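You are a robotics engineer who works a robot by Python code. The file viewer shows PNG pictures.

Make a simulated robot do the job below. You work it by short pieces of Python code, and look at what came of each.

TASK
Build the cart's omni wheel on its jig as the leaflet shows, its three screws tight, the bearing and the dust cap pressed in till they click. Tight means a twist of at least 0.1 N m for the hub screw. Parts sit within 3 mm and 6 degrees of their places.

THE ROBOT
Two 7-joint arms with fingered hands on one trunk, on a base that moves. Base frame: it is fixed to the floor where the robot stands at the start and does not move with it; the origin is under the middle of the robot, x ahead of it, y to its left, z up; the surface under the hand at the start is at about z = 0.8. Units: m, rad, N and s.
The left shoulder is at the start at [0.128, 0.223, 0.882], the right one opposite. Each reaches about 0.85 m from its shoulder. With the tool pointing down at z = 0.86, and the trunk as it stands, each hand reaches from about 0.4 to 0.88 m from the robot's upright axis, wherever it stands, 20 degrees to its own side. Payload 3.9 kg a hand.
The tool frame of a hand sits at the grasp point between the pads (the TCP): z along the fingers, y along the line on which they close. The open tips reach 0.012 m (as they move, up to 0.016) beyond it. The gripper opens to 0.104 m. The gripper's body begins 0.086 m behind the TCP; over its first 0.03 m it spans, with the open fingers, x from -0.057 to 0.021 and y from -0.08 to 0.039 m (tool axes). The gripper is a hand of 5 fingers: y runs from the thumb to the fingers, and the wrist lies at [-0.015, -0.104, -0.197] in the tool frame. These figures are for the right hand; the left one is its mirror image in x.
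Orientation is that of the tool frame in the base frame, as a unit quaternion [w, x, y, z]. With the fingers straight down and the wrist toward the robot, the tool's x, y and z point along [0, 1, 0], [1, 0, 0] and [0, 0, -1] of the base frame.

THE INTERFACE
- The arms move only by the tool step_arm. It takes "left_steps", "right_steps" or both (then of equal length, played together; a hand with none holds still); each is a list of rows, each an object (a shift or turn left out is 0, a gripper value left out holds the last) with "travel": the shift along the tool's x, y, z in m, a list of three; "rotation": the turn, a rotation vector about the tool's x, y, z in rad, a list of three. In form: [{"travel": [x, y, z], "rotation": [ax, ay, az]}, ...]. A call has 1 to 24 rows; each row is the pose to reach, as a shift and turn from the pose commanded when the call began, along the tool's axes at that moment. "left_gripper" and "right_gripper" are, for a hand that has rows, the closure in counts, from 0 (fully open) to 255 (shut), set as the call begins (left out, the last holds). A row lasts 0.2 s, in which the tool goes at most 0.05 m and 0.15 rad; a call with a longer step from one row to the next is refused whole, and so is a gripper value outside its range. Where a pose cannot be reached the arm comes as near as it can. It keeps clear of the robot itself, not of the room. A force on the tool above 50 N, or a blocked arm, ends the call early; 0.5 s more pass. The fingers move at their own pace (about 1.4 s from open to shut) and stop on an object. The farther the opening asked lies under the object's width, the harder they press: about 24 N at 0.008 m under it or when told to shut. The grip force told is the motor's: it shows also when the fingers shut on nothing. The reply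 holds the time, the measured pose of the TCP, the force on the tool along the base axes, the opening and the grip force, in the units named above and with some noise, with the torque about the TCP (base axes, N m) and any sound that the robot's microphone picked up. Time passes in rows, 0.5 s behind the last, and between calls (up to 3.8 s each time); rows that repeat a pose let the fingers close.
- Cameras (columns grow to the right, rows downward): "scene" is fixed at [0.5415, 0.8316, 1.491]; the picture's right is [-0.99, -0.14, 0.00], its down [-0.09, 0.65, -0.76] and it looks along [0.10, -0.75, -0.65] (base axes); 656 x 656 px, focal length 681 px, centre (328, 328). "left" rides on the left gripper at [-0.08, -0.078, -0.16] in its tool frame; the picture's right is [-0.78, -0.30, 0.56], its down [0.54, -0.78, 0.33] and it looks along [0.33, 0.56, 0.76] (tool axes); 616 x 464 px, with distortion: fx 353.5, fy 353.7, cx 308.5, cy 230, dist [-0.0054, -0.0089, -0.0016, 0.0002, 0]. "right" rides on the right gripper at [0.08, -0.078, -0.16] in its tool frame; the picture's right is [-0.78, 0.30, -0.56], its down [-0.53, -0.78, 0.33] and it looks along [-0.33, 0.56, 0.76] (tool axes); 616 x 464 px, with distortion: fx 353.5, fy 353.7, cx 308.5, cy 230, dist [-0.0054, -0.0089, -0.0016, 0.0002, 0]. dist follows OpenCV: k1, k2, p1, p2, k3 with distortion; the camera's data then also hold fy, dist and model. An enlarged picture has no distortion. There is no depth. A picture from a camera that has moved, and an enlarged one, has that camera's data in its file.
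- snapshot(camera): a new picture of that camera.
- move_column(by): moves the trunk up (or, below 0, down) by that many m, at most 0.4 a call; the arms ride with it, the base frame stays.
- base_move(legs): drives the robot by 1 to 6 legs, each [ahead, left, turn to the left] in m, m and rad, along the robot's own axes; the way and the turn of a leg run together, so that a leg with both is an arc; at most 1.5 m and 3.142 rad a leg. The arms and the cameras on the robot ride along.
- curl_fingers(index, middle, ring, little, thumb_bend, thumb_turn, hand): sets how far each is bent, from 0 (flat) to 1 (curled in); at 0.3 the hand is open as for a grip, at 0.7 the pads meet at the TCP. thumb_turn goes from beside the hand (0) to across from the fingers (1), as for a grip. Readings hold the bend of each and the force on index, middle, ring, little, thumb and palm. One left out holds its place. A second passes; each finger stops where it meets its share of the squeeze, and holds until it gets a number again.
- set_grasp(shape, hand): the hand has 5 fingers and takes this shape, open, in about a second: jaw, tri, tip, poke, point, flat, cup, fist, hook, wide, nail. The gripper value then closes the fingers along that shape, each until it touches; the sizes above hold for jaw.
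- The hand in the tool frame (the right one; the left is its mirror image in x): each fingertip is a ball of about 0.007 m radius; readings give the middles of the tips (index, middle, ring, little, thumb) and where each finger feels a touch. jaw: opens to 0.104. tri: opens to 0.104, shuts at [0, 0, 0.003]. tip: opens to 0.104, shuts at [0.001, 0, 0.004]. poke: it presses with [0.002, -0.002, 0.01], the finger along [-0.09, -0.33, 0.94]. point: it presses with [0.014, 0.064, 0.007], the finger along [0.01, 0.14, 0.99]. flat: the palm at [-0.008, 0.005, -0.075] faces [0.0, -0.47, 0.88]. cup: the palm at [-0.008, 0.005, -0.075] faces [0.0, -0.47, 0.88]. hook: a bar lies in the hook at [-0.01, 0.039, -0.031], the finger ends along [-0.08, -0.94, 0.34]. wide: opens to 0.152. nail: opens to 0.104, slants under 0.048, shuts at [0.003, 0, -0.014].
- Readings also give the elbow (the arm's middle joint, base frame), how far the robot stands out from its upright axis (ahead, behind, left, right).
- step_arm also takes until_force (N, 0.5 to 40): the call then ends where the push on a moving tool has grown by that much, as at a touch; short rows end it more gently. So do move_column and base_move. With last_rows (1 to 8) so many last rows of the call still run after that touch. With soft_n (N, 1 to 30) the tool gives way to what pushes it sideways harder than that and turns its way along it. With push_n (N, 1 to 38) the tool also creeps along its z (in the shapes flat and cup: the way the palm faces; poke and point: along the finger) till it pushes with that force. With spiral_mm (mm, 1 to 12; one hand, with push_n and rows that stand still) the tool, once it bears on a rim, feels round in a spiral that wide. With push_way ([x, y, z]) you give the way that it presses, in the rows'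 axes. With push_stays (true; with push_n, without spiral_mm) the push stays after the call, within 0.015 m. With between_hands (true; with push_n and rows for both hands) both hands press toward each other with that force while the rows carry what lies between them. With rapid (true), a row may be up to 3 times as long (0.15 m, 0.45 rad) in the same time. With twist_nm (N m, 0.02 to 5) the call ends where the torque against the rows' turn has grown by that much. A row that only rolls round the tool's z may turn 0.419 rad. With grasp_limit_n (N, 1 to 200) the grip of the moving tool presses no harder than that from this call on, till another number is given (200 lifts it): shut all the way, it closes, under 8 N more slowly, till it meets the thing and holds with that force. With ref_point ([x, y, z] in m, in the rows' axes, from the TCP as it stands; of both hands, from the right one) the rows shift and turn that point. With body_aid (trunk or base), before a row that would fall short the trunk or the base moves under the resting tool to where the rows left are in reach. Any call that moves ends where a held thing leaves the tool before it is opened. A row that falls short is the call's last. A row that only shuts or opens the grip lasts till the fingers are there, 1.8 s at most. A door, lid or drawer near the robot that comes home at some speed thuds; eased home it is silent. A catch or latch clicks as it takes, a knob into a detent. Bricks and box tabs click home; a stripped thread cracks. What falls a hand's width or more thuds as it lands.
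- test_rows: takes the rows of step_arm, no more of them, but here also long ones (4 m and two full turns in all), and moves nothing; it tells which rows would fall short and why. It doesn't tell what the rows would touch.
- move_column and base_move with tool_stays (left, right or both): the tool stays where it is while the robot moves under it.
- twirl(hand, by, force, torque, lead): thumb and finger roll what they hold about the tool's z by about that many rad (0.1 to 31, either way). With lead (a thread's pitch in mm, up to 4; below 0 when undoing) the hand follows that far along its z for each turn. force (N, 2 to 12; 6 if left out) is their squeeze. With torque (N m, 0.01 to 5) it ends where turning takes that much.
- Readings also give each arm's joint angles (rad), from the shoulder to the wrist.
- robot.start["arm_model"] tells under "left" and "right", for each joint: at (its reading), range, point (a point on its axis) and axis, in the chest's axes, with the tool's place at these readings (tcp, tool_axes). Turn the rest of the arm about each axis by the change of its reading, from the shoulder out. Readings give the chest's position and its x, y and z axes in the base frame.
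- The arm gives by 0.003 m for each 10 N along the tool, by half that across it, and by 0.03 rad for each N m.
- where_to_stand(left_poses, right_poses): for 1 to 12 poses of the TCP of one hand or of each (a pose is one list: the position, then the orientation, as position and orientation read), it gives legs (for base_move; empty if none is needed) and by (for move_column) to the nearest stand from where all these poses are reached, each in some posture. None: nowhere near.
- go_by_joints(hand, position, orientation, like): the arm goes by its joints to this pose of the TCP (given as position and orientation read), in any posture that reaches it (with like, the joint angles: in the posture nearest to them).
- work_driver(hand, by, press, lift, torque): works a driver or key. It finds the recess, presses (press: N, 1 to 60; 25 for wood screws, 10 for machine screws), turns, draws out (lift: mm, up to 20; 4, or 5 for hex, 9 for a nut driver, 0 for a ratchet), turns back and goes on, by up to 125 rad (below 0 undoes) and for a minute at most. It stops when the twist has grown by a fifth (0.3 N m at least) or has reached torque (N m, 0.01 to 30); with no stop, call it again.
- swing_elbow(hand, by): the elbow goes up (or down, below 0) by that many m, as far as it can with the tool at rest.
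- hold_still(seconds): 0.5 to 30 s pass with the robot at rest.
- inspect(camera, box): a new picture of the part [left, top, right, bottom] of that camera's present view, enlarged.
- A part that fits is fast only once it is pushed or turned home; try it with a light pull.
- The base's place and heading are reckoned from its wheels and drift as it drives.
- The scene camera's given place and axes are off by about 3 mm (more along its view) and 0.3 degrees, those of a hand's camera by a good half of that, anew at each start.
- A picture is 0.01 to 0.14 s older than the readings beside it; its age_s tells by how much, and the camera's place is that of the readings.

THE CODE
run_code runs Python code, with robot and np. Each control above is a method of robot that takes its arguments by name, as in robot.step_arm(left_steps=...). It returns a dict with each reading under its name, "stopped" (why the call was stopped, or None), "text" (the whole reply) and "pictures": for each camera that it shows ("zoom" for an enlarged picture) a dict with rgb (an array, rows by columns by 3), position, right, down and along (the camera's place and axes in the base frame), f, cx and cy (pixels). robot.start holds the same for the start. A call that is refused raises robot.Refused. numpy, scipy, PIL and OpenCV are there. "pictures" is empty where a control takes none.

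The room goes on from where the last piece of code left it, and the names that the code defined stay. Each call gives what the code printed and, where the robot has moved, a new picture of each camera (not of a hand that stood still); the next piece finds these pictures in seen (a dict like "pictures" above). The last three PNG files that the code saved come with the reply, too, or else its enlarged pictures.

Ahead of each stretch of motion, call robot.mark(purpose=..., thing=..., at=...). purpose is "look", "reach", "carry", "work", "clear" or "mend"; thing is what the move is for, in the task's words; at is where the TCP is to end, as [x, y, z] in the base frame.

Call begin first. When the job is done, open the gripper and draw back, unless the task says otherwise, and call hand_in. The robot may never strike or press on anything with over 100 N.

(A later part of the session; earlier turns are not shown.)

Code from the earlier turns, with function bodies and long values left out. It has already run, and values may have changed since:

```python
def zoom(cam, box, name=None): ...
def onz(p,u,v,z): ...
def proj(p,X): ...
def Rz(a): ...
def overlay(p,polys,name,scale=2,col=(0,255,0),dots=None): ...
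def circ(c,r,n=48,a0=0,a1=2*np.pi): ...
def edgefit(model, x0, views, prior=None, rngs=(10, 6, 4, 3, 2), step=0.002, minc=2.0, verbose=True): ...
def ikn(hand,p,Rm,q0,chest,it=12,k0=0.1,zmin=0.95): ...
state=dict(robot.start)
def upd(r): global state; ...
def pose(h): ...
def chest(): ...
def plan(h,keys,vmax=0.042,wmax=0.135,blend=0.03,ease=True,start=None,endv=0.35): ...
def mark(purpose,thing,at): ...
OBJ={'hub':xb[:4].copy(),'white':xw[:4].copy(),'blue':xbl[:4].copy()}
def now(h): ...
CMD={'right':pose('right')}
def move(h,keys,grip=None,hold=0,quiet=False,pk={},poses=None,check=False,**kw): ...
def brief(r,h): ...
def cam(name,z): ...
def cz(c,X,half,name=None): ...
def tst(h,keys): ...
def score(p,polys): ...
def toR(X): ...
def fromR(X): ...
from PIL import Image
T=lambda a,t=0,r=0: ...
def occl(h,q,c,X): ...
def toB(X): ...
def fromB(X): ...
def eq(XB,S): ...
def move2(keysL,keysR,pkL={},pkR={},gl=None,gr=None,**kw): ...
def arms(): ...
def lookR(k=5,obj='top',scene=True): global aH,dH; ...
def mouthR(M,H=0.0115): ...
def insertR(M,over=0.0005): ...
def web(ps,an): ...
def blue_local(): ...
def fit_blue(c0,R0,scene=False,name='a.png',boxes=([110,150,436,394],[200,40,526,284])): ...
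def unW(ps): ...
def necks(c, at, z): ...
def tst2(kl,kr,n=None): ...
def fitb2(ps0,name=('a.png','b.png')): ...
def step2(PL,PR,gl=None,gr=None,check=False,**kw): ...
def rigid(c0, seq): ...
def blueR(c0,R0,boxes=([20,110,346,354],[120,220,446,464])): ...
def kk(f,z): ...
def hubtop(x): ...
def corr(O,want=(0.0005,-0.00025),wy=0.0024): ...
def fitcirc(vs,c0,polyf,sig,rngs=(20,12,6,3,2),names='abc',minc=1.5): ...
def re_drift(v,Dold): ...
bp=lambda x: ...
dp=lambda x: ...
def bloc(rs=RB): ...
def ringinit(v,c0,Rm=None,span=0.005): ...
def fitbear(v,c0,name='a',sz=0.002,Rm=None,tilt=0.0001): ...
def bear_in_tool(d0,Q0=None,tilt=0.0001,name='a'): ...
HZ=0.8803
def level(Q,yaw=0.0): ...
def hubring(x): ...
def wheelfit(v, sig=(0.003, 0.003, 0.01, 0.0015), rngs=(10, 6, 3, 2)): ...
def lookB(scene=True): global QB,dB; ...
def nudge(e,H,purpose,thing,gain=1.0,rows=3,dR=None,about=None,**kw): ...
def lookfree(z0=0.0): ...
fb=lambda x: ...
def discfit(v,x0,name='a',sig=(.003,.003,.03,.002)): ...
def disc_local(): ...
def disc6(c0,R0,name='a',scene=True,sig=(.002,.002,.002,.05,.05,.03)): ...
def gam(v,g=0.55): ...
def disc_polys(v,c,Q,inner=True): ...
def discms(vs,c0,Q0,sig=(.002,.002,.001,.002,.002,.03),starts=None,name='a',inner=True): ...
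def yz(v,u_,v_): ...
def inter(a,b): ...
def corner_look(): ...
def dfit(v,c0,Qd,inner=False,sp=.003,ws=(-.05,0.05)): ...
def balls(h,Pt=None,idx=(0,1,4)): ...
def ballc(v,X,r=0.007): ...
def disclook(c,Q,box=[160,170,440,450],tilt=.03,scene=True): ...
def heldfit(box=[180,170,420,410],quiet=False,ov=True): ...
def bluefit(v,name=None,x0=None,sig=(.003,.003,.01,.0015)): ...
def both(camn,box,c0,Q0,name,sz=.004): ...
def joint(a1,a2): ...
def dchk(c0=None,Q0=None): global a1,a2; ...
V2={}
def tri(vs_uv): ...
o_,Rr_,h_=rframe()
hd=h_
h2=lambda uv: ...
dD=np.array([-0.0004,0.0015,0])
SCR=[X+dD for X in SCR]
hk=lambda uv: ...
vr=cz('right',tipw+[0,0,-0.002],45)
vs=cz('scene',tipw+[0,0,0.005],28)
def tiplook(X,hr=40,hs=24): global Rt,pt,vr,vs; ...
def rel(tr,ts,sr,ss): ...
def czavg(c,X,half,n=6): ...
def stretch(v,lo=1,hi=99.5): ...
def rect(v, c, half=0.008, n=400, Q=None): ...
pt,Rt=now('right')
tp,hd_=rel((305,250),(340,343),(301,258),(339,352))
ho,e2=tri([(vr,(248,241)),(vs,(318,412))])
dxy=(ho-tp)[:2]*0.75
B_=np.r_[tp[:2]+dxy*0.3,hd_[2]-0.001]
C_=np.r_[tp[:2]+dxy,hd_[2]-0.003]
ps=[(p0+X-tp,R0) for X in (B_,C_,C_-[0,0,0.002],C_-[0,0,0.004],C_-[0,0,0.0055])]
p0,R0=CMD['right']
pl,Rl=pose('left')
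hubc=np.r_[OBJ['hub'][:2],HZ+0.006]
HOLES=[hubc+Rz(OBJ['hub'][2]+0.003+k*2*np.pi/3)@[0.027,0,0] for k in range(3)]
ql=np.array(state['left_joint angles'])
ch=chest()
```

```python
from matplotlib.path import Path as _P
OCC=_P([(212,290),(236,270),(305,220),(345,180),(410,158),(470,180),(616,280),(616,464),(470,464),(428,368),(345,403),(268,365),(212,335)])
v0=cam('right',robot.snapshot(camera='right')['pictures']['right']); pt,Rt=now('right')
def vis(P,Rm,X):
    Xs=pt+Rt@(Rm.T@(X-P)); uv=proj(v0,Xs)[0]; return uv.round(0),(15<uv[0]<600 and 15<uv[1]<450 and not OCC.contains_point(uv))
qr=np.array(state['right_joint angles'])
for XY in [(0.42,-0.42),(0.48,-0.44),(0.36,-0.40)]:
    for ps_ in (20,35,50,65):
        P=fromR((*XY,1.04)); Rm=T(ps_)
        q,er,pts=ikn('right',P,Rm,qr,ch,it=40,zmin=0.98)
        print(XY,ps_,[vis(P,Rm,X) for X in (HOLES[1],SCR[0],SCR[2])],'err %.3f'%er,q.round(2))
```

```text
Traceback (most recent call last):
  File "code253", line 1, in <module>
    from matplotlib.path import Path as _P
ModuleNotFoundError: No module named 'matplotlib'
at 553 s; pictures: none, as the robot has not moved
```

```python
import cv2
OCC=np.array([(212,290),(236,270),(305,220),(345,180),(410,158),(470,180),(616,280),(616,464),(470,464),(428,368),(345,403),(268,365),(212,335)],np.float32)
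v0=cam('right',robot.snapshot(camera='right')['pictures']['right']); pt,Rt=now('right')
def vis(P,Rm,X):
    Xs=pt+Rt@(Rm.T@(X-P)); uv=proj(v0,Xs)[0]; return tuple(int(a) for a in uv),bool(15<uv[0]<600 and 15<uv[1]<450 and cv2.pointPolygonTest(OCC,(float(uv[0]),float(uv[1])),False)<0)
qr=np.array(state['right_joint angles'])
for XY in [(0.42,-0.42),(0.48,-0.44),(0.36,-0.40)]:
    for ps_ in (20,35,50,65):
        P=fromR((*XY,1.04)); Rm=T(ps_)
        q,er,pts=ikn('right',P,Rm,qr,ch,it=40,zmin=0.98)
        print(XY,ps_,[vis(P,Rm,X) for X in (HOLES[1],SCR[0],SCR[2])],'err %.3f'%er,q.round(2))
```

```text
(0.42, -0.42) 20 [((281, 207), True), ((86, 104), True), ((143, 169), True)] err 0.000 [ 2.06  1.57 -1.61  1.9   1.69 -1.27  0.  ]
(0.42, -0.42) 35 [((-135, -171), False), ((154, 108), True), ((188, 173), True)] err 0.000 [ 2.05  1.54 -1.62  1.8   1.88 -1.3  -0.34]
(0.42, -0.42) 50 [((18, -162), False), ((212, 123), True), ((227, 186), True)] err 0.000 [ 2.04  1.49 -1.64  1.68  2.03 -1.37 -0.65]
(0.42, -0.42) 65 [((155, -108), False), ((259, 147), True), ((260, 205), True)] err 0.000 [ 2.04  1.42 -1.66  1.56  2.16 -1.48 -0.93]
(0.48, -0.44) 20 [((3431, 1792), False), ((15, 107), True), ((79, 179), True)] err 0.000 [ 2.02  1.42 -1.64  1.66  1.72 -1.22 -0.1 ]
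(0.48, -0.44) 35 [((-111, -108), False), ((94, 98), True), ((130, 169), True)] err 0.000 [ 2.01  1.38 -1.64  1.54  1.91 -1.27 -0.45]
(0.48, -0.44) 50 [((-45, -194), False), ((162, 105), True), ((176, 171), True)] err 0.000 [ 1.99  1.32 -1.64  1.4   2.06 -1.37 -0.78]
(0.48, -0.44) 65 [((108, -146), False), ((219, 122), True), ((217, 181), True)] err 0.000 [ 1.97  1.24 -1.65  1.25  2.18 -1.51 -1.07]
(0.36, -0.4) 20 [((-152, -88), False), ((145, 101), True), ((195, 161), True)] err 0.000 [ 2.07  1.72 -1.55  2.12  1.71 -1.34  0.08]
(0.36, -0.4) 35 [((-72, -163), False), ((205, 116), True), ((236, 176), True)] err 0.000 [ 2.07  1.7  -1.57  2.02  1.87 -1.35 -0.25]
(0.36, -0.4) 50 [((80, -127), False), ((255, 140), True), ((271, 199), True)] err 0.000 [ 2.07  1.65 -1.6   1.92  2.02 -1.4  -0.55]
(0.36, -0.4) 65 [((198, -73), False), ((296, 170), True), ((299, 227), False)] err 0.000 [ 2.08  1.58 -1.63  1.81  2.15 -1.5  -0.82]
at 553 s; pictures: none, as the robot has not moved
```

```python
PSI_S=-50; PSI_H=-68
p0,R0=CMD['right']; PARK=fromR((0.42,-0.42,1.03))
kr=[(p0+[0,0,0.02],R0),(PARK,T(20))]
pl,Rl=CMD['left']
kl=[(fromR((0.53,0.2,0.94)),T(-20)),(SCR[0]+[0,0.0,0.07]+Rr_@[0,0.04,0],T(PSI_S+4)),(SCR[0]+[0,0,0.03],T(PSI_S))]
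print(tst('right',kr)); print(tst('left',kl))
for S in SCR: print(tst('left',kl[:2]+[(S+[0,0,0.03],T(PSI_S)),(S+[0,0,0.002],T(PSI_S))]))
for H in HOLES: print(tst('left',kl[:2]+[(SCR[0]+[0,0,0.1],T(PSI_S)),(H+[0,0,0.04],T(PSI_H)),(H+[0,0,0.011],T(PSI_H))]))
```

```text
every row is in reach
every row is in reach
every row is in reach
every row is in reach
every row is in reach
every row is in reach
every row is in reach
every row is in reach
at 553 s; pictures: scene
```

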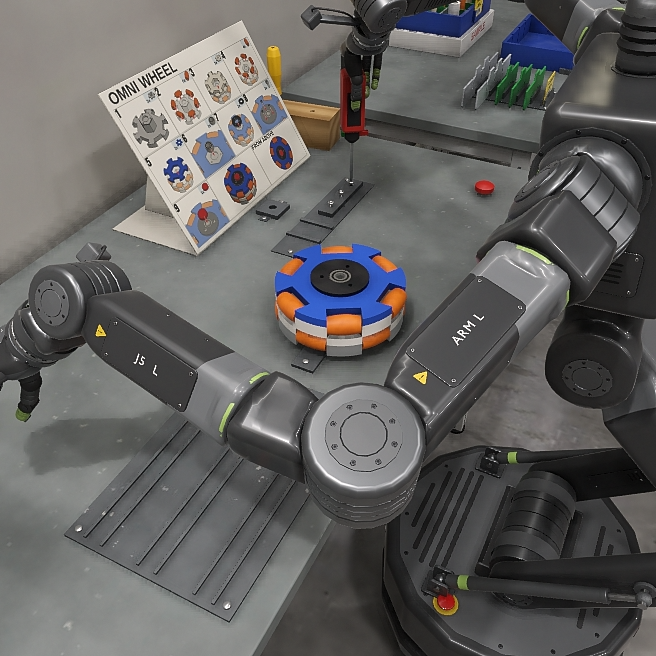

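```python
p0,R0=CMD['right']
PR=[(p0+[0,0,z],R0) for z in (0.003,0.010,0.022)]; PR+=plan('right',[(PARK,T(20))],start=PR[-1],vmax=0.03,wmax=0.115)
PL=plan('left',kl,start=CMD['left']); print(len(PL),len(PR)); PR+=[PR[-1]]*(len(PL)-len(PR))
mark('reach','screw',kl[-1][0])
r=step2(PL,PR,gl=192,check=True); arms(); print(state['left_fingertips'])
pt,Rt=now('left'); print(pt)
vl=cz('left',SCR[0]+[0,0,0.008],60); Image.fromarray(gam(vl)['rgb']).save('a.png')
vr=cz('right',SCR[0]+[0,0,0.012],40); Image.fromarray(gam(vr)['rgb']).save('b.png')
```

```text
20 16
t=558.4 stop= p=[ 0.5417 -0.5098  1.0287] F=[0.0, 0.2, -3.4] T=[-0.05, 0.01, -0.03] w=0.0308 gf=23.6 ff=[13.2, 7.7, 0.0, 0.1, 20.6, 0.1]
   | right_touch: [[0.0058, 0.0218, 0.0045], [-0.0112, 0.021, 0.0047], -, -, [0.0003, -0.0195, 0.0025]]
   | stops so far: 1
   L [0.7077, -0.2929, 0.8481] [0.8, 0.0, 0.0] 0.0272 [0.0, 0.1, 0.0, 0.0, 0.0, 0.0] None
left q [1.161, -0.012, -1.157, 1.377, 0.773, -1.22, 0.347] elbow B [0.467 0.016 0.981] tcp B [ 0.646 -0.345  0.848]
right q [2.108, 1.59, -1.691, 1.932, 1.679, -1.239, 0.014] elbow B [ 0.189 -0.737  1.128] tcp B [ 0.559 -0.604  1.029]
[[-0.0009, 0.0204, 0.0036], [0.0077, -0.0047, -0.0478], [0.0254, -0.0076, -0.0552], [0.0364, -0.0091, -0.0623], [0.0006, -0.0219, 0.0024]]
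[ 0.7074 -0.2924  0.8502]
at 558 s; pictures: scene, right, left, a.png, b.png
```

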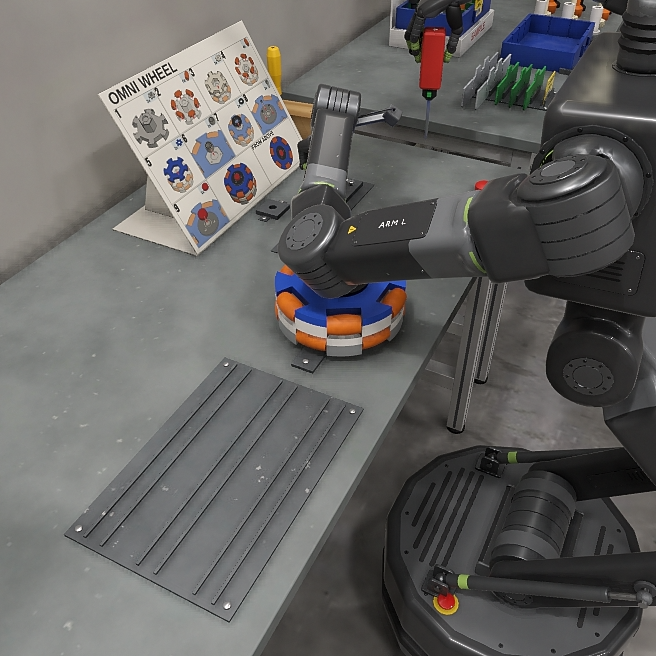

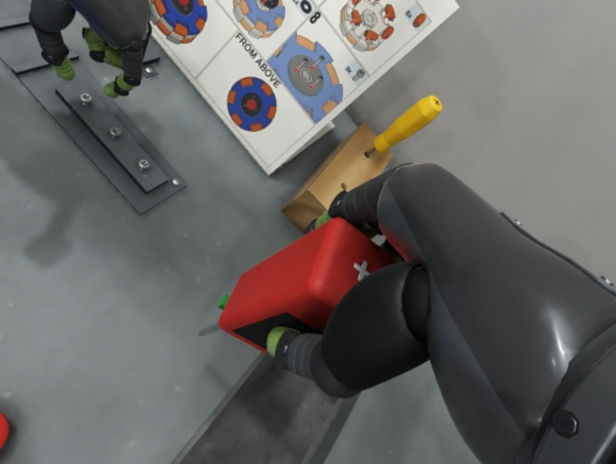

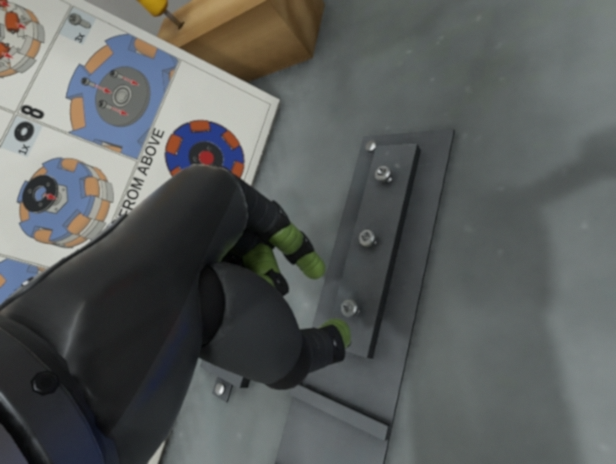

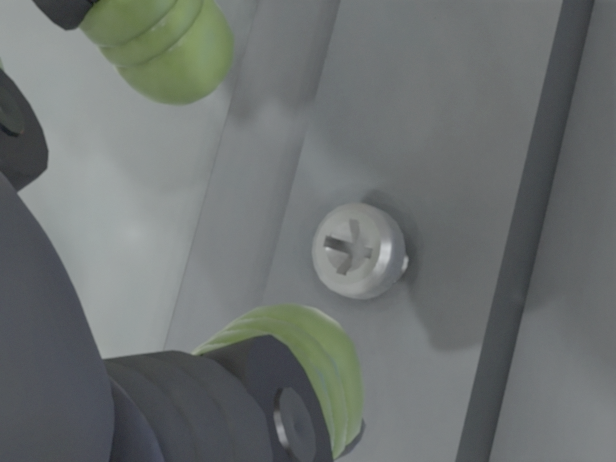

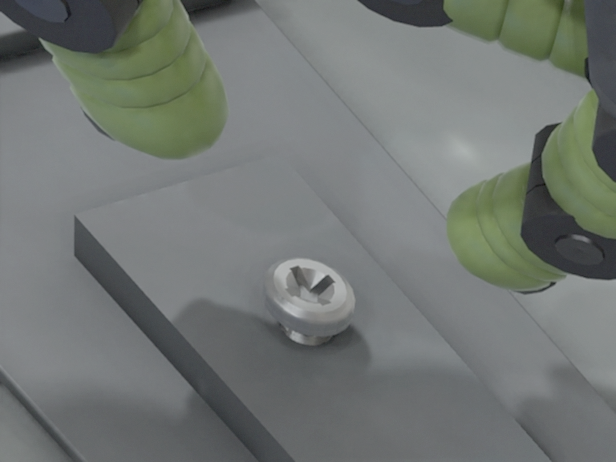

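```python
mark('reach','screw',pose('left')[0])
r=upd(robot.swing_elbow(hand='left',by=0.10)); brief(r,'left'); CMD['left']=pose('left'); arms()
def screw_local(c=np.zeros(3)):
    # top flat, and the widest ring of the head
    return [circ(c,0.0043,24)]
def fitscrew(v,c0,sz=0.0002,name='a',show=True):
    vv=gam(v); best=None
    def pf(x):
        c=c0+x; a0=np.arctan2(*((v['position']-c))[1::-1])
        return [circ(c,0.00435,28),circ(c-[0,0,0.0012],0.0055,14,a0+np.pi-1.3,a0+np.pi+1.3),circ(c-[0,0,0.0042],0.0055,14,a0-1.2,a0+1.2)]
    for dx in (-.003,-.0015,0,.0015,.003):
        for dy in (-.003,-.0015,0,.0015,.003):
            x=edgefit(lambda x:[(dict(vv),pf(x))],np.array([dx,dy,0]),[vv],prior=lambda x:x/np.array((.004,.004,sz)),rngs=(8,5,3,2),step=0.0007,minc=1.0,verbose=False)
            s=score(dict(vv),pf(x))
            if best is None or s>best[0]: best=(s,x)
    if show: overlay(vv,pf(best[1]),name+'.png',1.2)
    return c0+best[1],best[0]
pt,Rt=now('left'); vl=cz('left',SCR[0]+[0,0,0.003],45)
s_,sc_=fitscrew(vl,SCR[0]); print(s_,sc_,'in tool',Rt.T@(s_-pt),pt,Rt[:,2])
```

```text
t=559.8 stop= p=[ 0.708  -0.2925  0.8477] F=[1.6, 0.2, 0.0] T=[0.01, 0.01, 0.01] w=0.0272 gf=0.1 ff=[0.0, 0.0, 0.1, 0.0, 0.1, 0.0]
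   | right_touch: [[0.0062, 0.0223, 0.0053], [-0.0108, 0.021, 0.0045], -, -, [0.0003, -0.0205, 0.0033]]
   | stops so far: 1
left q [1.525, 0.049, -1.653, 1.375, 1.105, -0.897, 0.614] elbow B [0.501 0.037 1.083] tcp B [ 0.646 -0.344  0.848]
right q [2.11, 1.59, -1.689, 1.932, 1.681, -1.241, 0.014] elbow B [ 0.188 -0.736  1.131] tcp B [ 0.559 -0.604  1.028]
[ 0.7074 -0.2927  0.8194] 46 in tool [-0.0014 -0.0012  0.0294] [ 0.7091 -0.2933  0.8489] [ 0.0011 -0.0011 -1.    ]
at 560 s; pictures: scene, a.png
```

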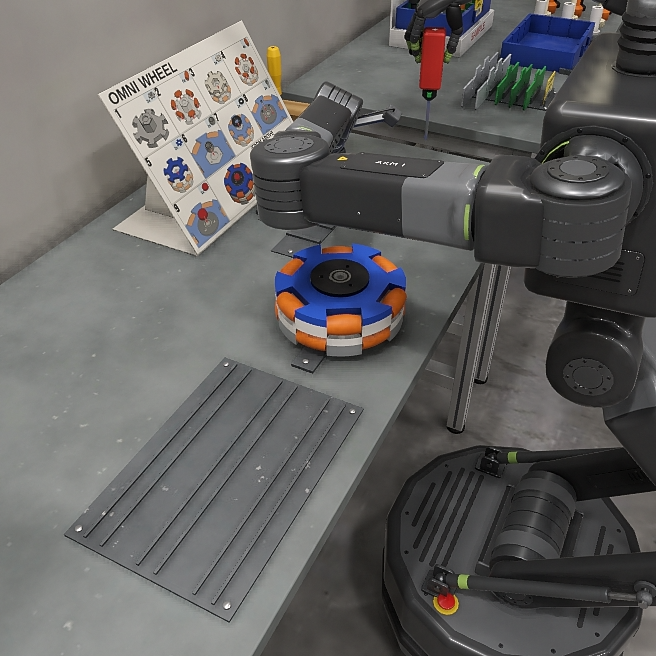

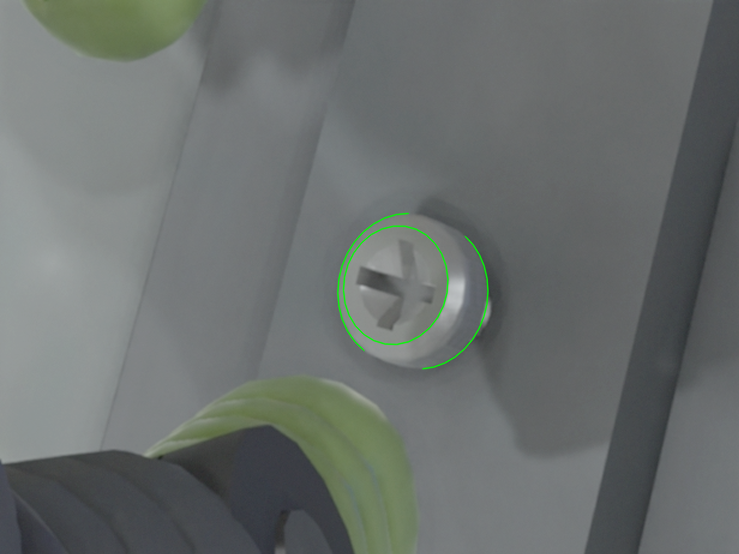

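```python
PIN=np.array([-0.0005,-0.0005,0.0])
def down_to_screw(s_,pt,Rt,grip=208):
    p0,R0=CMD['left']; d=s_-(pt+Rt@PIN); t=p0+np.r_[d[:2],0]; z1=p0[2]+d[2]+0.004
    zs=[z for z in (p0[2]-0.008,) if z>z1+0.008]+[z1+0.006,z1+0.001]
    mark('reach','screw',np.r_[t[:2],z1-0.002])
    r=move('left',None,poses=[(np.r_[t[:2],z],R0) for z in zs],grip=grip)
    return r
r=down_to_screw(s_,pt,Rt)
def pinchlook(s0,sz=0.0002):
    global vl,vr,pt,Rt
    pt,Rt=now('left'); vl=cz('left',s0+[0,0,0.001],45)
    s_,sc_=fitscrew(vl,s0,sz); print(s_,sc_,'in tool',Rt.T@(s_-pt),'tcp',pt,state['left_fingertips'][0],state['left_fingertips'][4])
    vr=cz('right',s0+[0,0,0.002],30); Image.fromarray(gam(vr)['rgb']).save('b.png'); return s_
s_=pinchlook(s_); arms()
```

```text
t=560.8 stop= p=[ 0.708  -0.2904  0.8246] F=[0.4, 0.2, -0.6] T=[-0.03, 0.02, -0.03] w=0.0184 gf=0.1 ff=[0.0, 0.1, 0.0, 0.0, 0.0, 0.0]
   | right_touch: [[0.0062, 0.0217, 0.0051], [-0.0111, 0.0212, 0.0054], -, -, [-0.0001, -0.0198, 0.0029]]
   | stops so far: 1
[ 0.7064 -0.2927  0.8195] 45 in tool [-0.0002  0.0004  0.006 ] tcp [ 0.7064 -0.2923  0.8254] [-0.0015, 0.0143, 0.0033] [0.0, -0.0139, 0.0024]
left q [1.48, 0.047, -1.669, 1.361, 1.061, -0.869, 0.621] elbow B [0.497 0.036 1.066] tcp B [ 0.646 -0.342  0.825]
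right q [2.11, 1.59, -1.689, 1.932, 1.681, -1.241, 0.014] elbow B [ 0.188 -0.736  1.131] tcp B [ 0.559 -0.604  1.029]
at 561 s; pictures: scene, left, a.png, b.png
```

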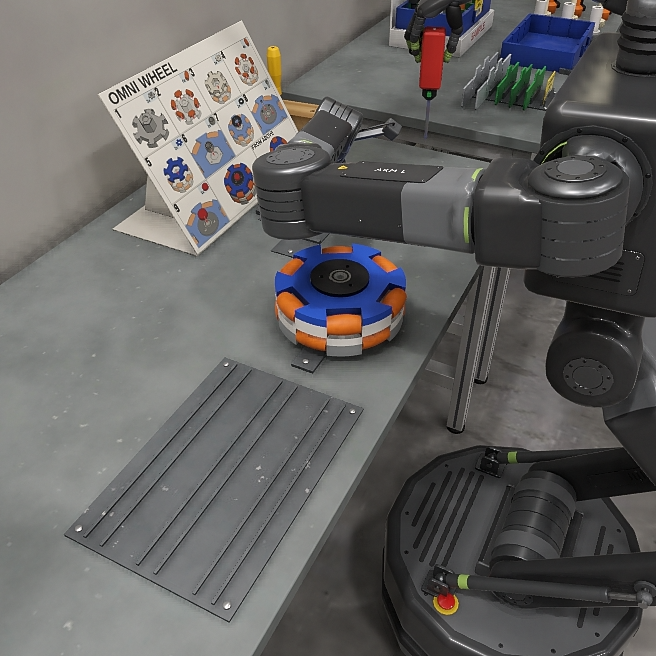

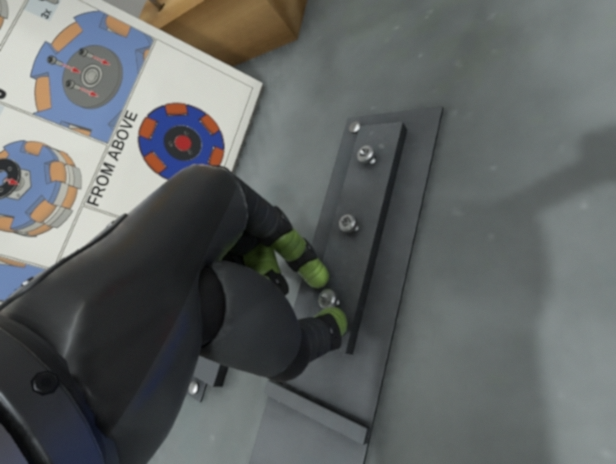

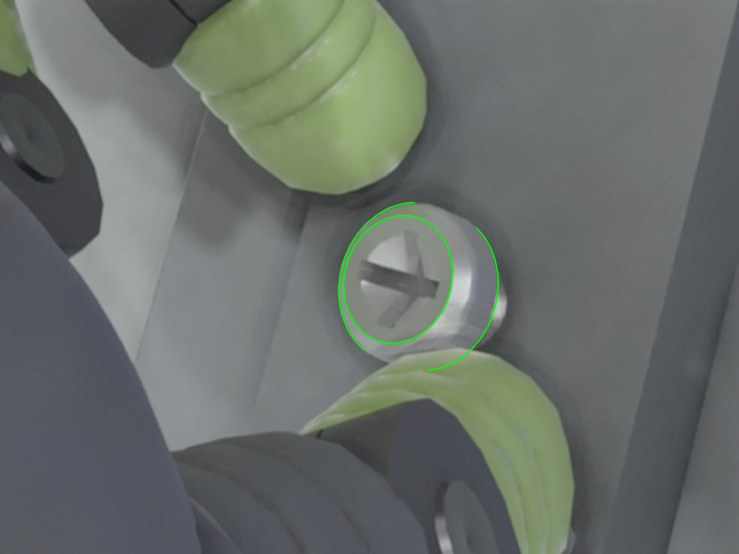

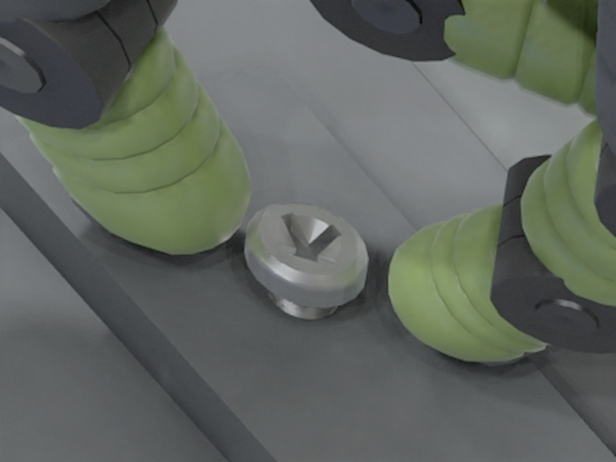

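```python
p0,R0=CMD['left']; mark('reach','screw',p0+[0,0,-0.005])
r=move('left',None,poses=[(p0+[0,0,-z],R0) for z in (0.0025,0.005,0.007,0.009)],until_force=2.5,grasp_limit_n=6); print(r.get('left_touch'))
s_=pinchlook(s_)
```

```text
t=561.7 stop=stopped in row 2 (left hand): the force on the tool changed  p=[ 0.7081 -0.2926  0.8235] F=[-1.2, 0.1, 1.4] T=[0.01, 0.03, 0.0] w=0.0192 gf=0.0 ff=[0.2, 0.0, 0.0, 0.0, 1.1, 0.0]
   | left_touch: [-, -, -, -, [-0.0043, -0.0212, 0.012]]
   | right_touch: [[0.0058, 0.0224, 0.0045], [-0.011, 0.0214, 0.0048], -, -, [-0.0008, -0.0202, 0.0035]]
   | stops so far: 1
[None, None, None, None, [-0.0043, -0.0212, 0.012]]
[ 0.7084 -0.2932  0.8195] 47 in tool [-0.0004 -0.0001  0.0063] tcp [ 0.7088 -0.2932  0.8258] [-0.0003, 0.0155, 0.0044] [0.0006, -0.0182, 0.0034]
at 562 s; pictures: scene, a.png, b.png
```

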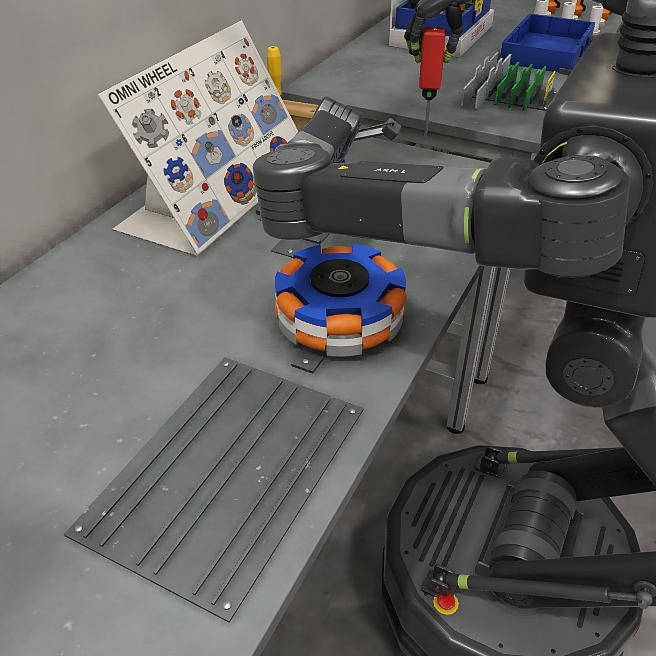

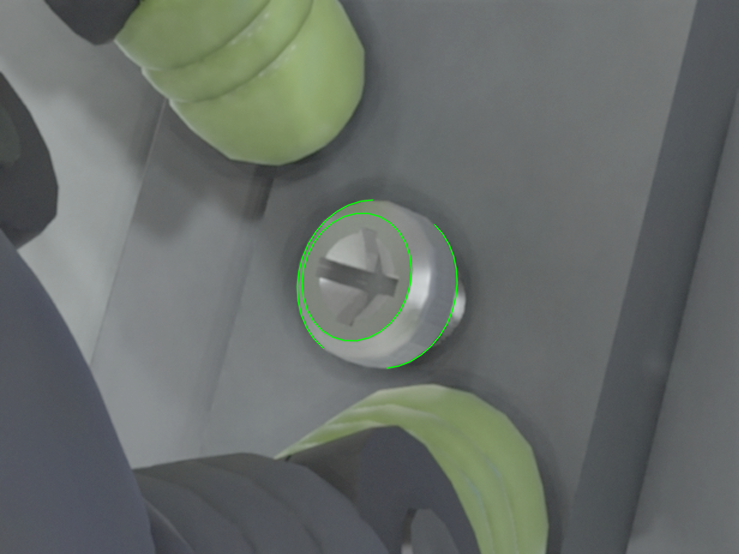

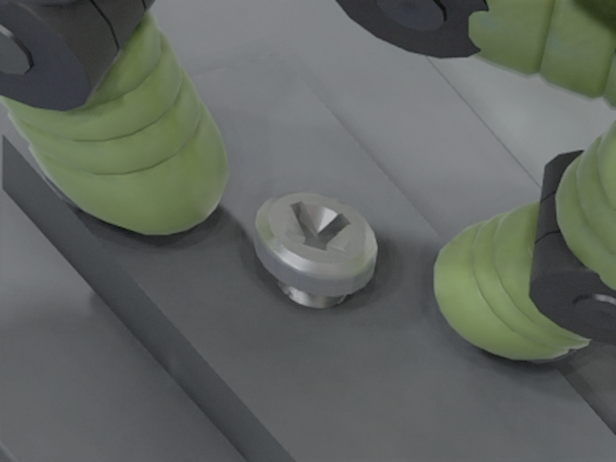

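```python
STR=np.array([onz(V2['scr'],*uv,0.8104) for uv in [(22,122),(110,55),(516,355),(455,427)]])+dD
print(toR(STR).round(4),np.linalg.norm(np.diff(np.vstack([STR,STR[:1]]),axis=0),axis=1))
SC0=STR.mean(0); SCRL=[np.array(S) for S in SCR]
def screw_polys(v,c):
    a0=np.arctan2(*((v['position']-c))[1::-1])
    return [circ(c,0.00435,28),circ(c-[0,0,0.0012],0.0055,14,a0+np.pi-1.3,a0+np.pi+1.3),circ(c-[0,0,0.0042],0.0055,14,a0-1.2,a0+1.2)]
def rackfit(present,x0=np.zeros(4)):
    pt,Rt=now('left'); p=robot.snapshot(camera='left')['pictures']['left']; uv=proj(cam('left',p),STR)
    lo=np.clip(uv.min(0)-15,0,None); hi=np.minimum(uv.max(0)+15,[616,464]); cx,cy=(lo+hi)/2; hy=max((hi-lo)[1]/2,(hi-lo)[0]/2*464/616); hx=hy*616/464
    cx=np.clip(cx,hx,616-hx); cy=np.clip(cy,hy,464-hy)
    v=gam(cam('left',zoom('left',[int(cx-hx),int(cy-hy),int(cx+hx),int(cy+hy)])))
    Tf=lambda X,x:(np.array(X)-SC0)@Rz(x[3]).T+SC0+x[:3]
    def pf(x): return [Tf(np.vstack([STR,STR[:1]]),x)]+sum([screw_polys(v,Tf(SCRL[k],x)) for k in present],[])
    best=None
    for dz in (-0.002,0,0.002):
        x=edgefit(lambda x:[(dict(v),pf(x))],x0+[0,0,dz,0],[v],prior=lambda x:x/np.array((.004,.004,.004,.02)),rngs=(8,5,3,2),step=0.001,minc=1.0,verbose=False); s=score(dict(v),pf(x))
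        if best is None or s>best[0]: best=(s,x)
    overlay(v,pf(best[1]),'c.png',1.4); print('rack',best); return [Tf(S,best[1]) for S in SCRL]
Ss=rackfit([0,1,2]); s_=pinchlook(Ss[0])
```

```text
[[ 0.4933 -0.136   0.8104]
 [ 0.524  -0.1358  0.8104]
 [ 0.5238 -0.276   0.8104]
 [ 0.4939 -0.276   0.8104]] [0.0307 0.1402 0.03   0.14  ]
rack (348, array([-0.0006,  0.0003,  0.0028,  0.0042]))
[ 0.7068 -0.2926  0.8222] 39 in tool [-0.0017 -0.0013  0.0037] tcp [ 0.7088 -0.2932  0.8258] [-0.0003, 0.0155, 0.0044] [0.0006, -0.0182, 0.0034]
at 562 s; pictures: c.png, a.png, b.png
```

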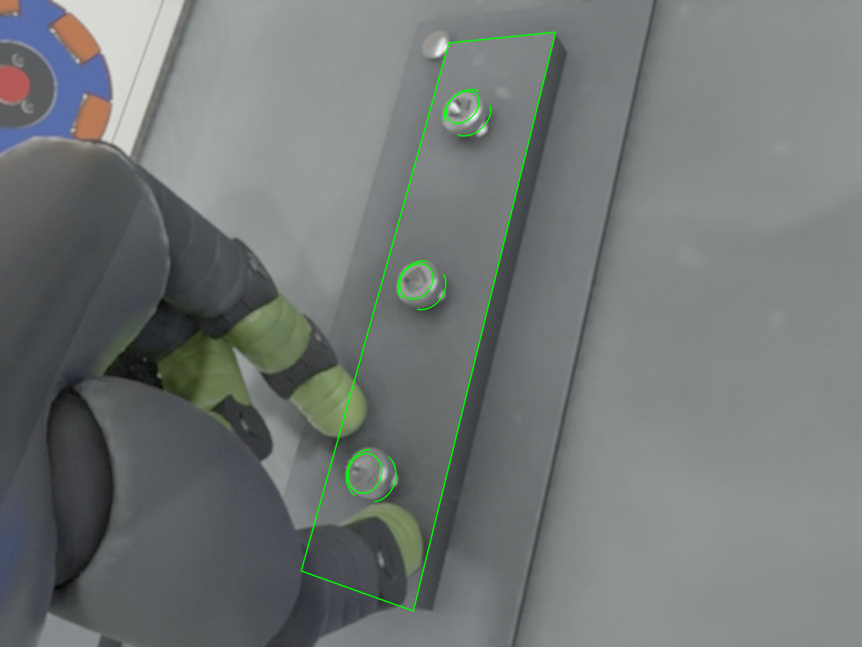

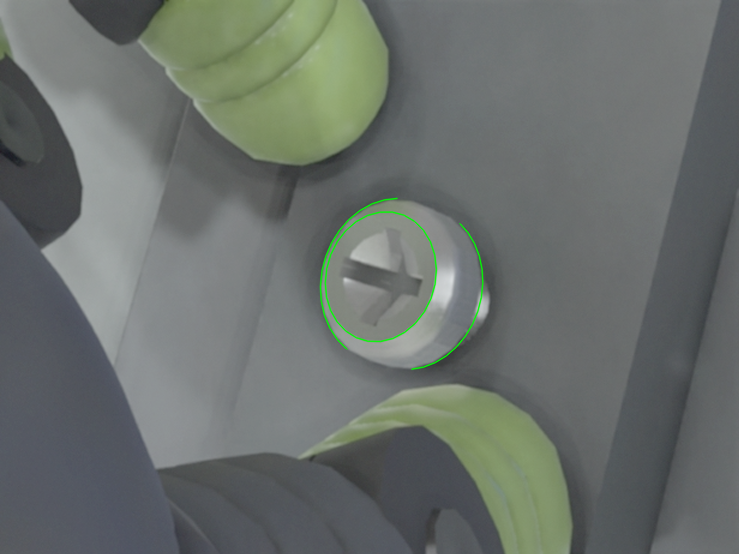

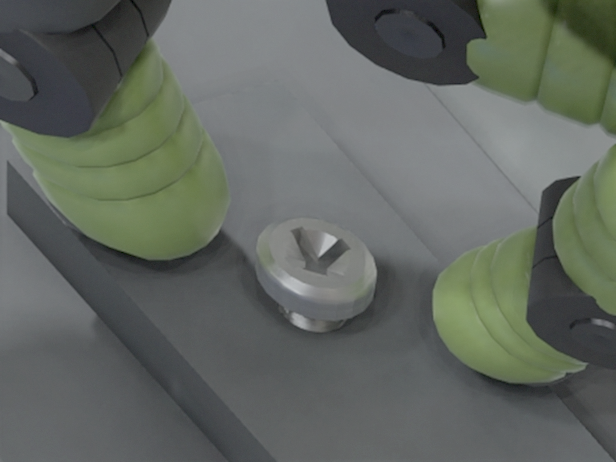

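```python
p0,R0=CMD['left']; t=p0+Rt@np.array([-0.0015,0,0]); mark('reach','screw',t)
r=move('left',None,poses=[(t,R0)]*7,grip=255,push_n=3,grasp_limit_n=6); print(r.get('left_touch'))
s_=pinchlook(s_)
```

```text
t=563.6 stop= p=[ 0.7062 -0.2922  0.8257] F=[0.6, 0.8, 3.2] T=[0.04, 0.04, -0.01] w=0.0041 gf=6.0 ff=[5.6, 0.0, 0.0, 0.0, 7.4, 0.1]
   | left_mean force: [-0.14, 0.81, 3.07]
   | left_touch: [[-0.0015, 0.0047, 0.0048], -, -, -, [-0.0015, -0.0077, 0.006]]
   | right_touch: [[0.0055, 0.0219, 0.0049], [-0.0109, 0.0207, 0.0049], -, -, [-0.0001, -0.0198, 0.003]]
   | stops so far: 1
[[-0.0015, 0.0047, 0.0048], None, None, None, [-0.0015, -0.0077, 0.006]]
[ 0.7052 -0.2955  0.8222] 23 in tool [-0.0017  0.0012  0.003 ] tcp [ 0.7064 -0.2938  0.8252] [-0.0012, 0.0095, 0.0046] [0.0013, -0.0108, 0.0024]
at 564 s; pictures: scene, left, a.png, b.png
```

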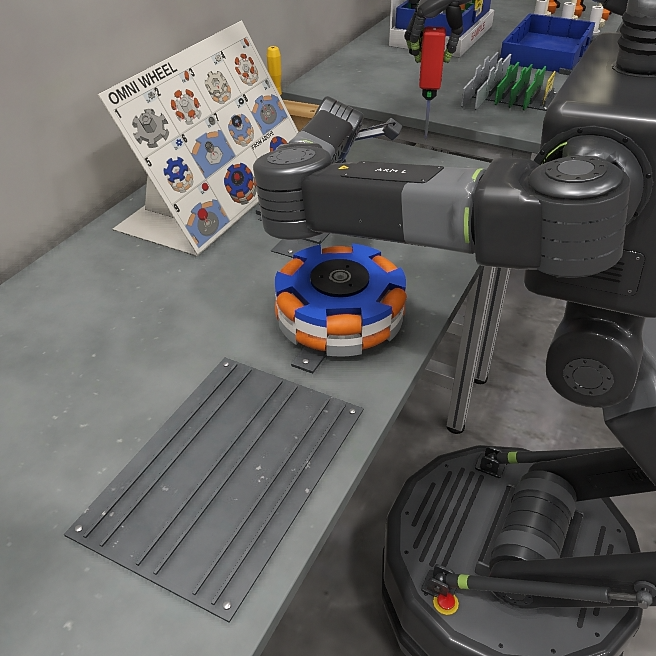

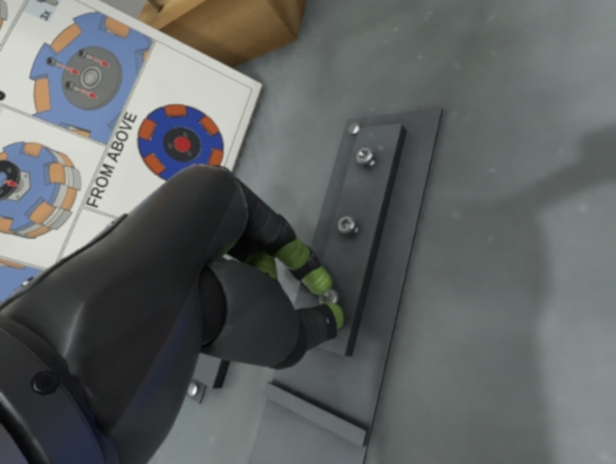

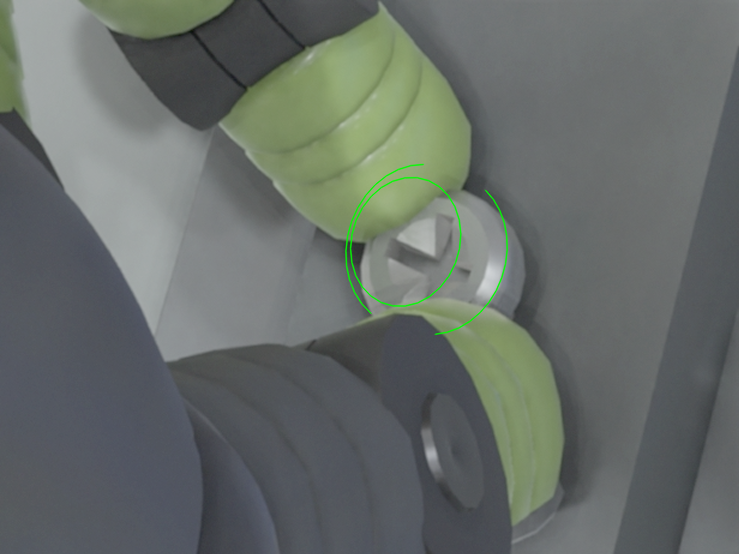

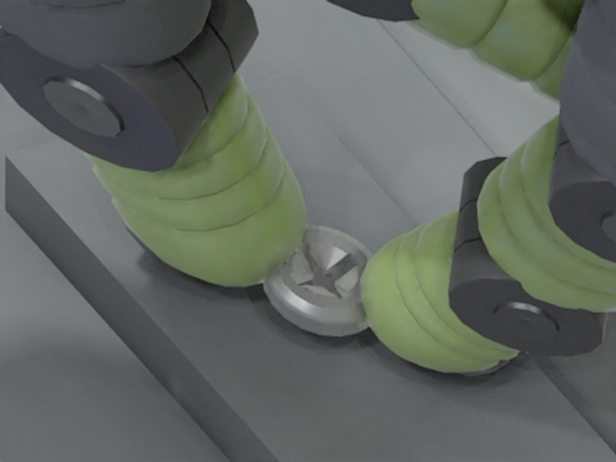

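```python
p0,R0=CMD['left']; mark('carry','screw',p0+[0,0,0.016])
r=move('left',None,poses=[(p0+[0,0,z],R0) for z in (0.002,0.005,0.010,0.016)]); print(r.get('left_touch'),state['left_fingertips'])
pt,Rt=now('left'); vl=cz('left',pt+[0,0,-0.008],45); vr=cz('right',pt+[0,0,-0.008],30)
Image.fromarray(gam(vl)['rgb']).save('a.png'); Image.fromarray(gam(vr)['rgb']).save('b.png')
```

```text
t=565.0 stop=stopped in row 4 (left hand): the held thing left the tool;  p=[ 0.7052 -0.2923  0.8341] F=[-0.3, -0.3, -0.5] T=[0.02, 0.01, 0.01] w=0.005 gf=3.9 ff=[0.0, 0.0, 0.0, 0.0, 0.0, 0.0]
   | right_touch: [[0.0054, 0.0226, 0.0053], [-0.011, 0.0214, 0.005], -, -, [0.0003, -0.02, 0.0035]]
   | stops so far: 1
None [[-0.0018, 0.0071, 0.0031], [0.0102, -0.0037, -0.0541], [0.0246, -0.0063, -0.0622], [0.0374, -0.0066, -0.0667], [0.0001, -0.0062, 0.0017]]
at 565 s; pictures: scene, left, a.png, b.png
```

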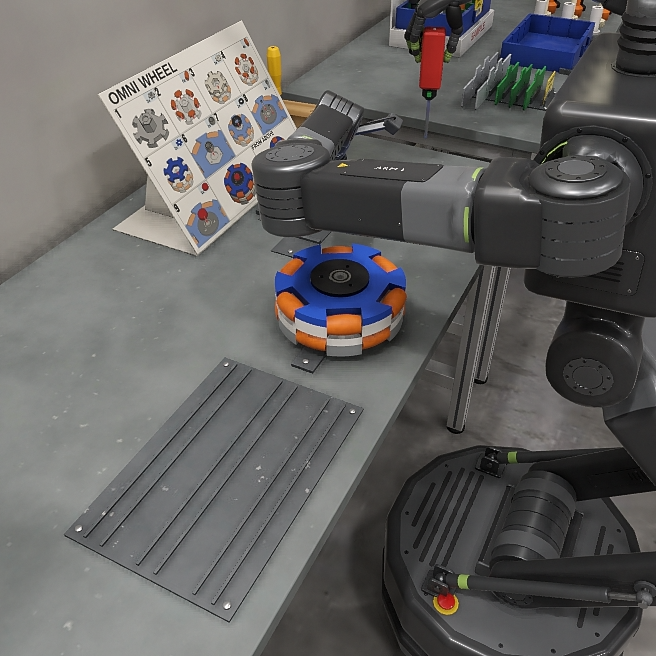

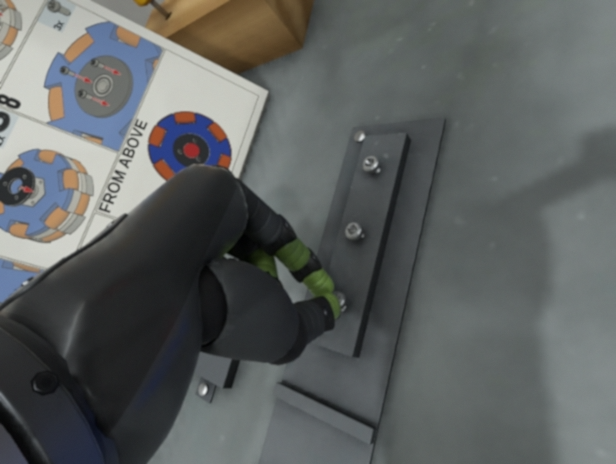

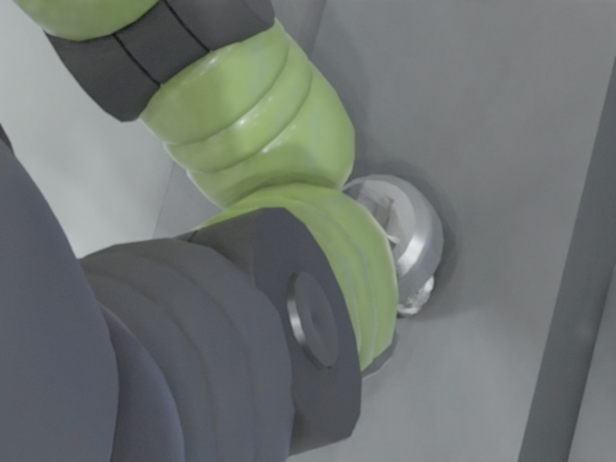

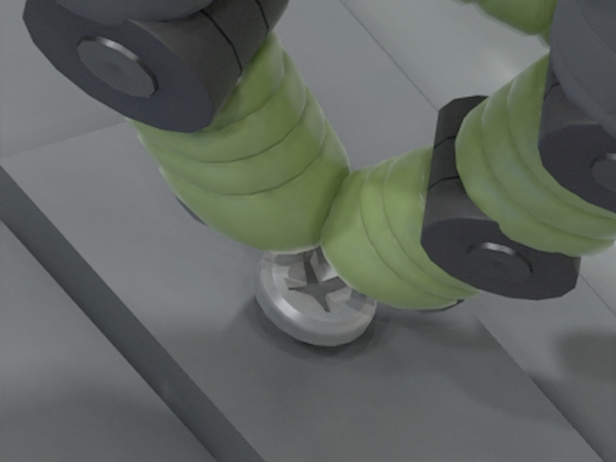

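```python
p0,R0=CMD['left']; mark('mend','screw',p0+[0,0,0.006])
r=move('left',None,poses=[(p0+[0,0,0.006],R0)])
r=upd(robot.set_grasp(shape='nail',hand='left')); brief(r,'left'); print(state['left_fingertips'])
p0,R0=CMD['left']
r=move('left',None,poses=[(p0,R0)],grip=200); print(state['left_fingertips'],state['left_bend'])
pt,Rt=now('left'); vl=cz('left',pt+[0,0,-0.003],70); vr=cz('right',pt+[0,0,-0.002],45)
Image.fromarray(gam(vl)['rgb']).save('a.png'); Image.fromarray(gam(vr)['rgb']).save('b.png')
```

```text
t=565.7 stop= p=[ 0.7062 -0.2932  0.84  ] F=[0.3, 0.0, -0.7] T=[0.01, 0.03, 0.01] w=0.0002 gf=5.6 ff=[0.0, 0.1, 0.0, 0.1, 0.0, 0.0]
   | right_touch: [[0.0063, 0.0219, 0.0051], [-0.0109, 0.021, 0.0051], -, -, [-0.0001, -0.0201, 0.003]]
   | stops so far: 1
t=566.6 stop= p=[ 0.7063 -0.2934  0.84  ] F=[-0.1, -0.8, 0.6] T=[-0.01, 0.01, -0.01] w=0.0986 gf=0.1 ff=[0.0, 0.1, 0.0, 0.0, 0.1, 0.1]
   | right_touch: [[0.0058, 0.0217, 0.0056], [-0.0111, 0.0204, 0.0043], -, -, [0.0001, -0.0204, 0.0032]]
   | stops so far: 1
[[0.0004, 0.0585, 0.0019], [0.0092, -0.0041, -0.0472], [0.0251, -0.0077, -0.056], [0.0354, -0.0076, -0.0624], [-0.0001, -0.0568, 0.0014]]
t=568.9 stop= p=[ 0.7063 -0.2934  0.8399] F=[0.1, 1.2, -0.7] T=[0.03, -0.01, 0.0] w=0.0225 gf=0.1 ff=[0.1, 0.0, 0.0, 0.0, 0.1, 0.0]
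   | left_mean force: [-0.07, 0.0, 0.05]
   | right_touch: [[0.0064, 0.0216, 0.0049], [-0.01, 0.0206, 0.0051], -, -, [0.0002, -0.0202, 0.0032]]
   | stops so far: 1
[[-0.0032, 0.0178, -0.0147], [0.0092, -0.0041, -0.0472], [0.0255, -0.0067, -0.0554], [0.0361, -0.0084, -0.0623], [-0.0019, -0.0192, -0.0153]] [0.72, 0.93, 0.95, 0.96, 0.5, 1.0]
at 569 s; pictures: scene, left, a.png, b.png
```

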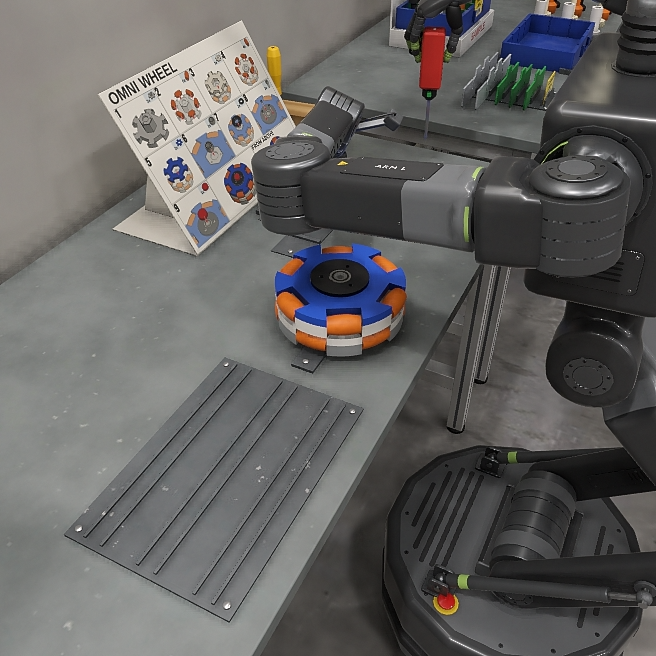

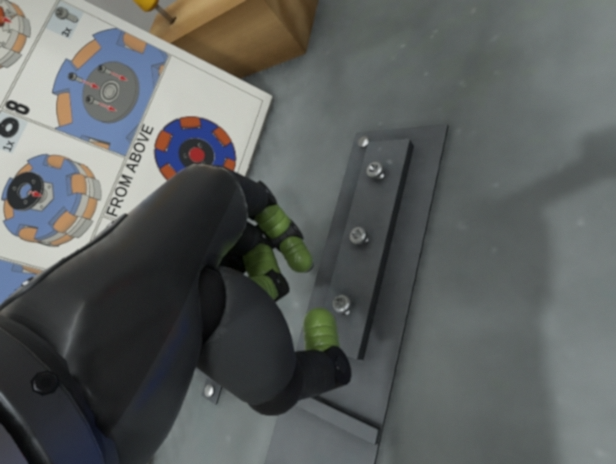

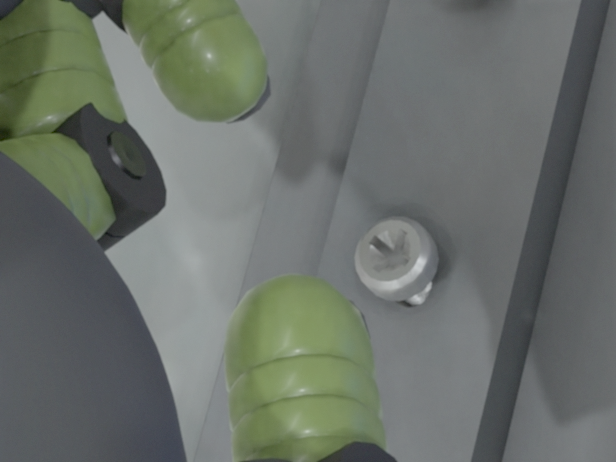

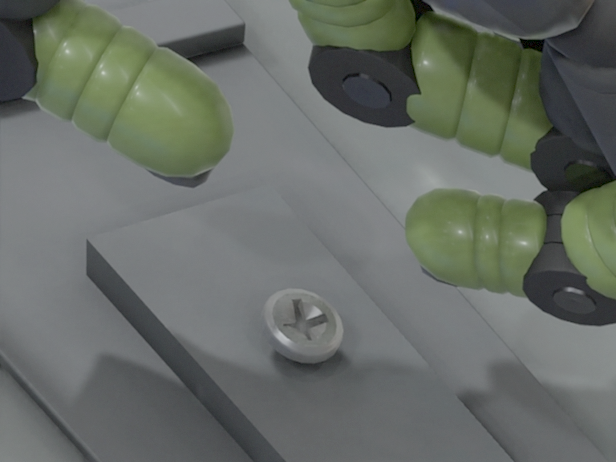

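```python
Ss=rackfit([1,2]); vl2=cz('left',Ss[0],40); Image.fromarray(gam(vl2)['rgb']).save('a.png')
hd0=onz(vl,389,253,Ss[0][2]-0.0002); print('head - hole (tool)',Rt.T@(hd0-Ss[0])*1e3,'robot',Rr_.T@(hd0-Ss[0])*1e3,'hole in tool',Rt.T@(Ss[0]-pt))
hd1=onz(vr,305,320,0.8193); print('right cam: head-hole robot',Rr_.T@(hd1-SCR[0])*1e3)
```

```text
rack (351, array([-0.0004, -0.0001,  0.0018,  0.0069]))
head - hole (tool) [-2.2734  1.7229  0.2045] robot [-0.6192 -2.7848 -0.2   ] hole in tool [ 0.0006 -0.002   0.02  ]
right cam: head-hole robot [-0.1244 -2.2496 -0.1782]
at 569 s; pictures: c.png, a.png
```

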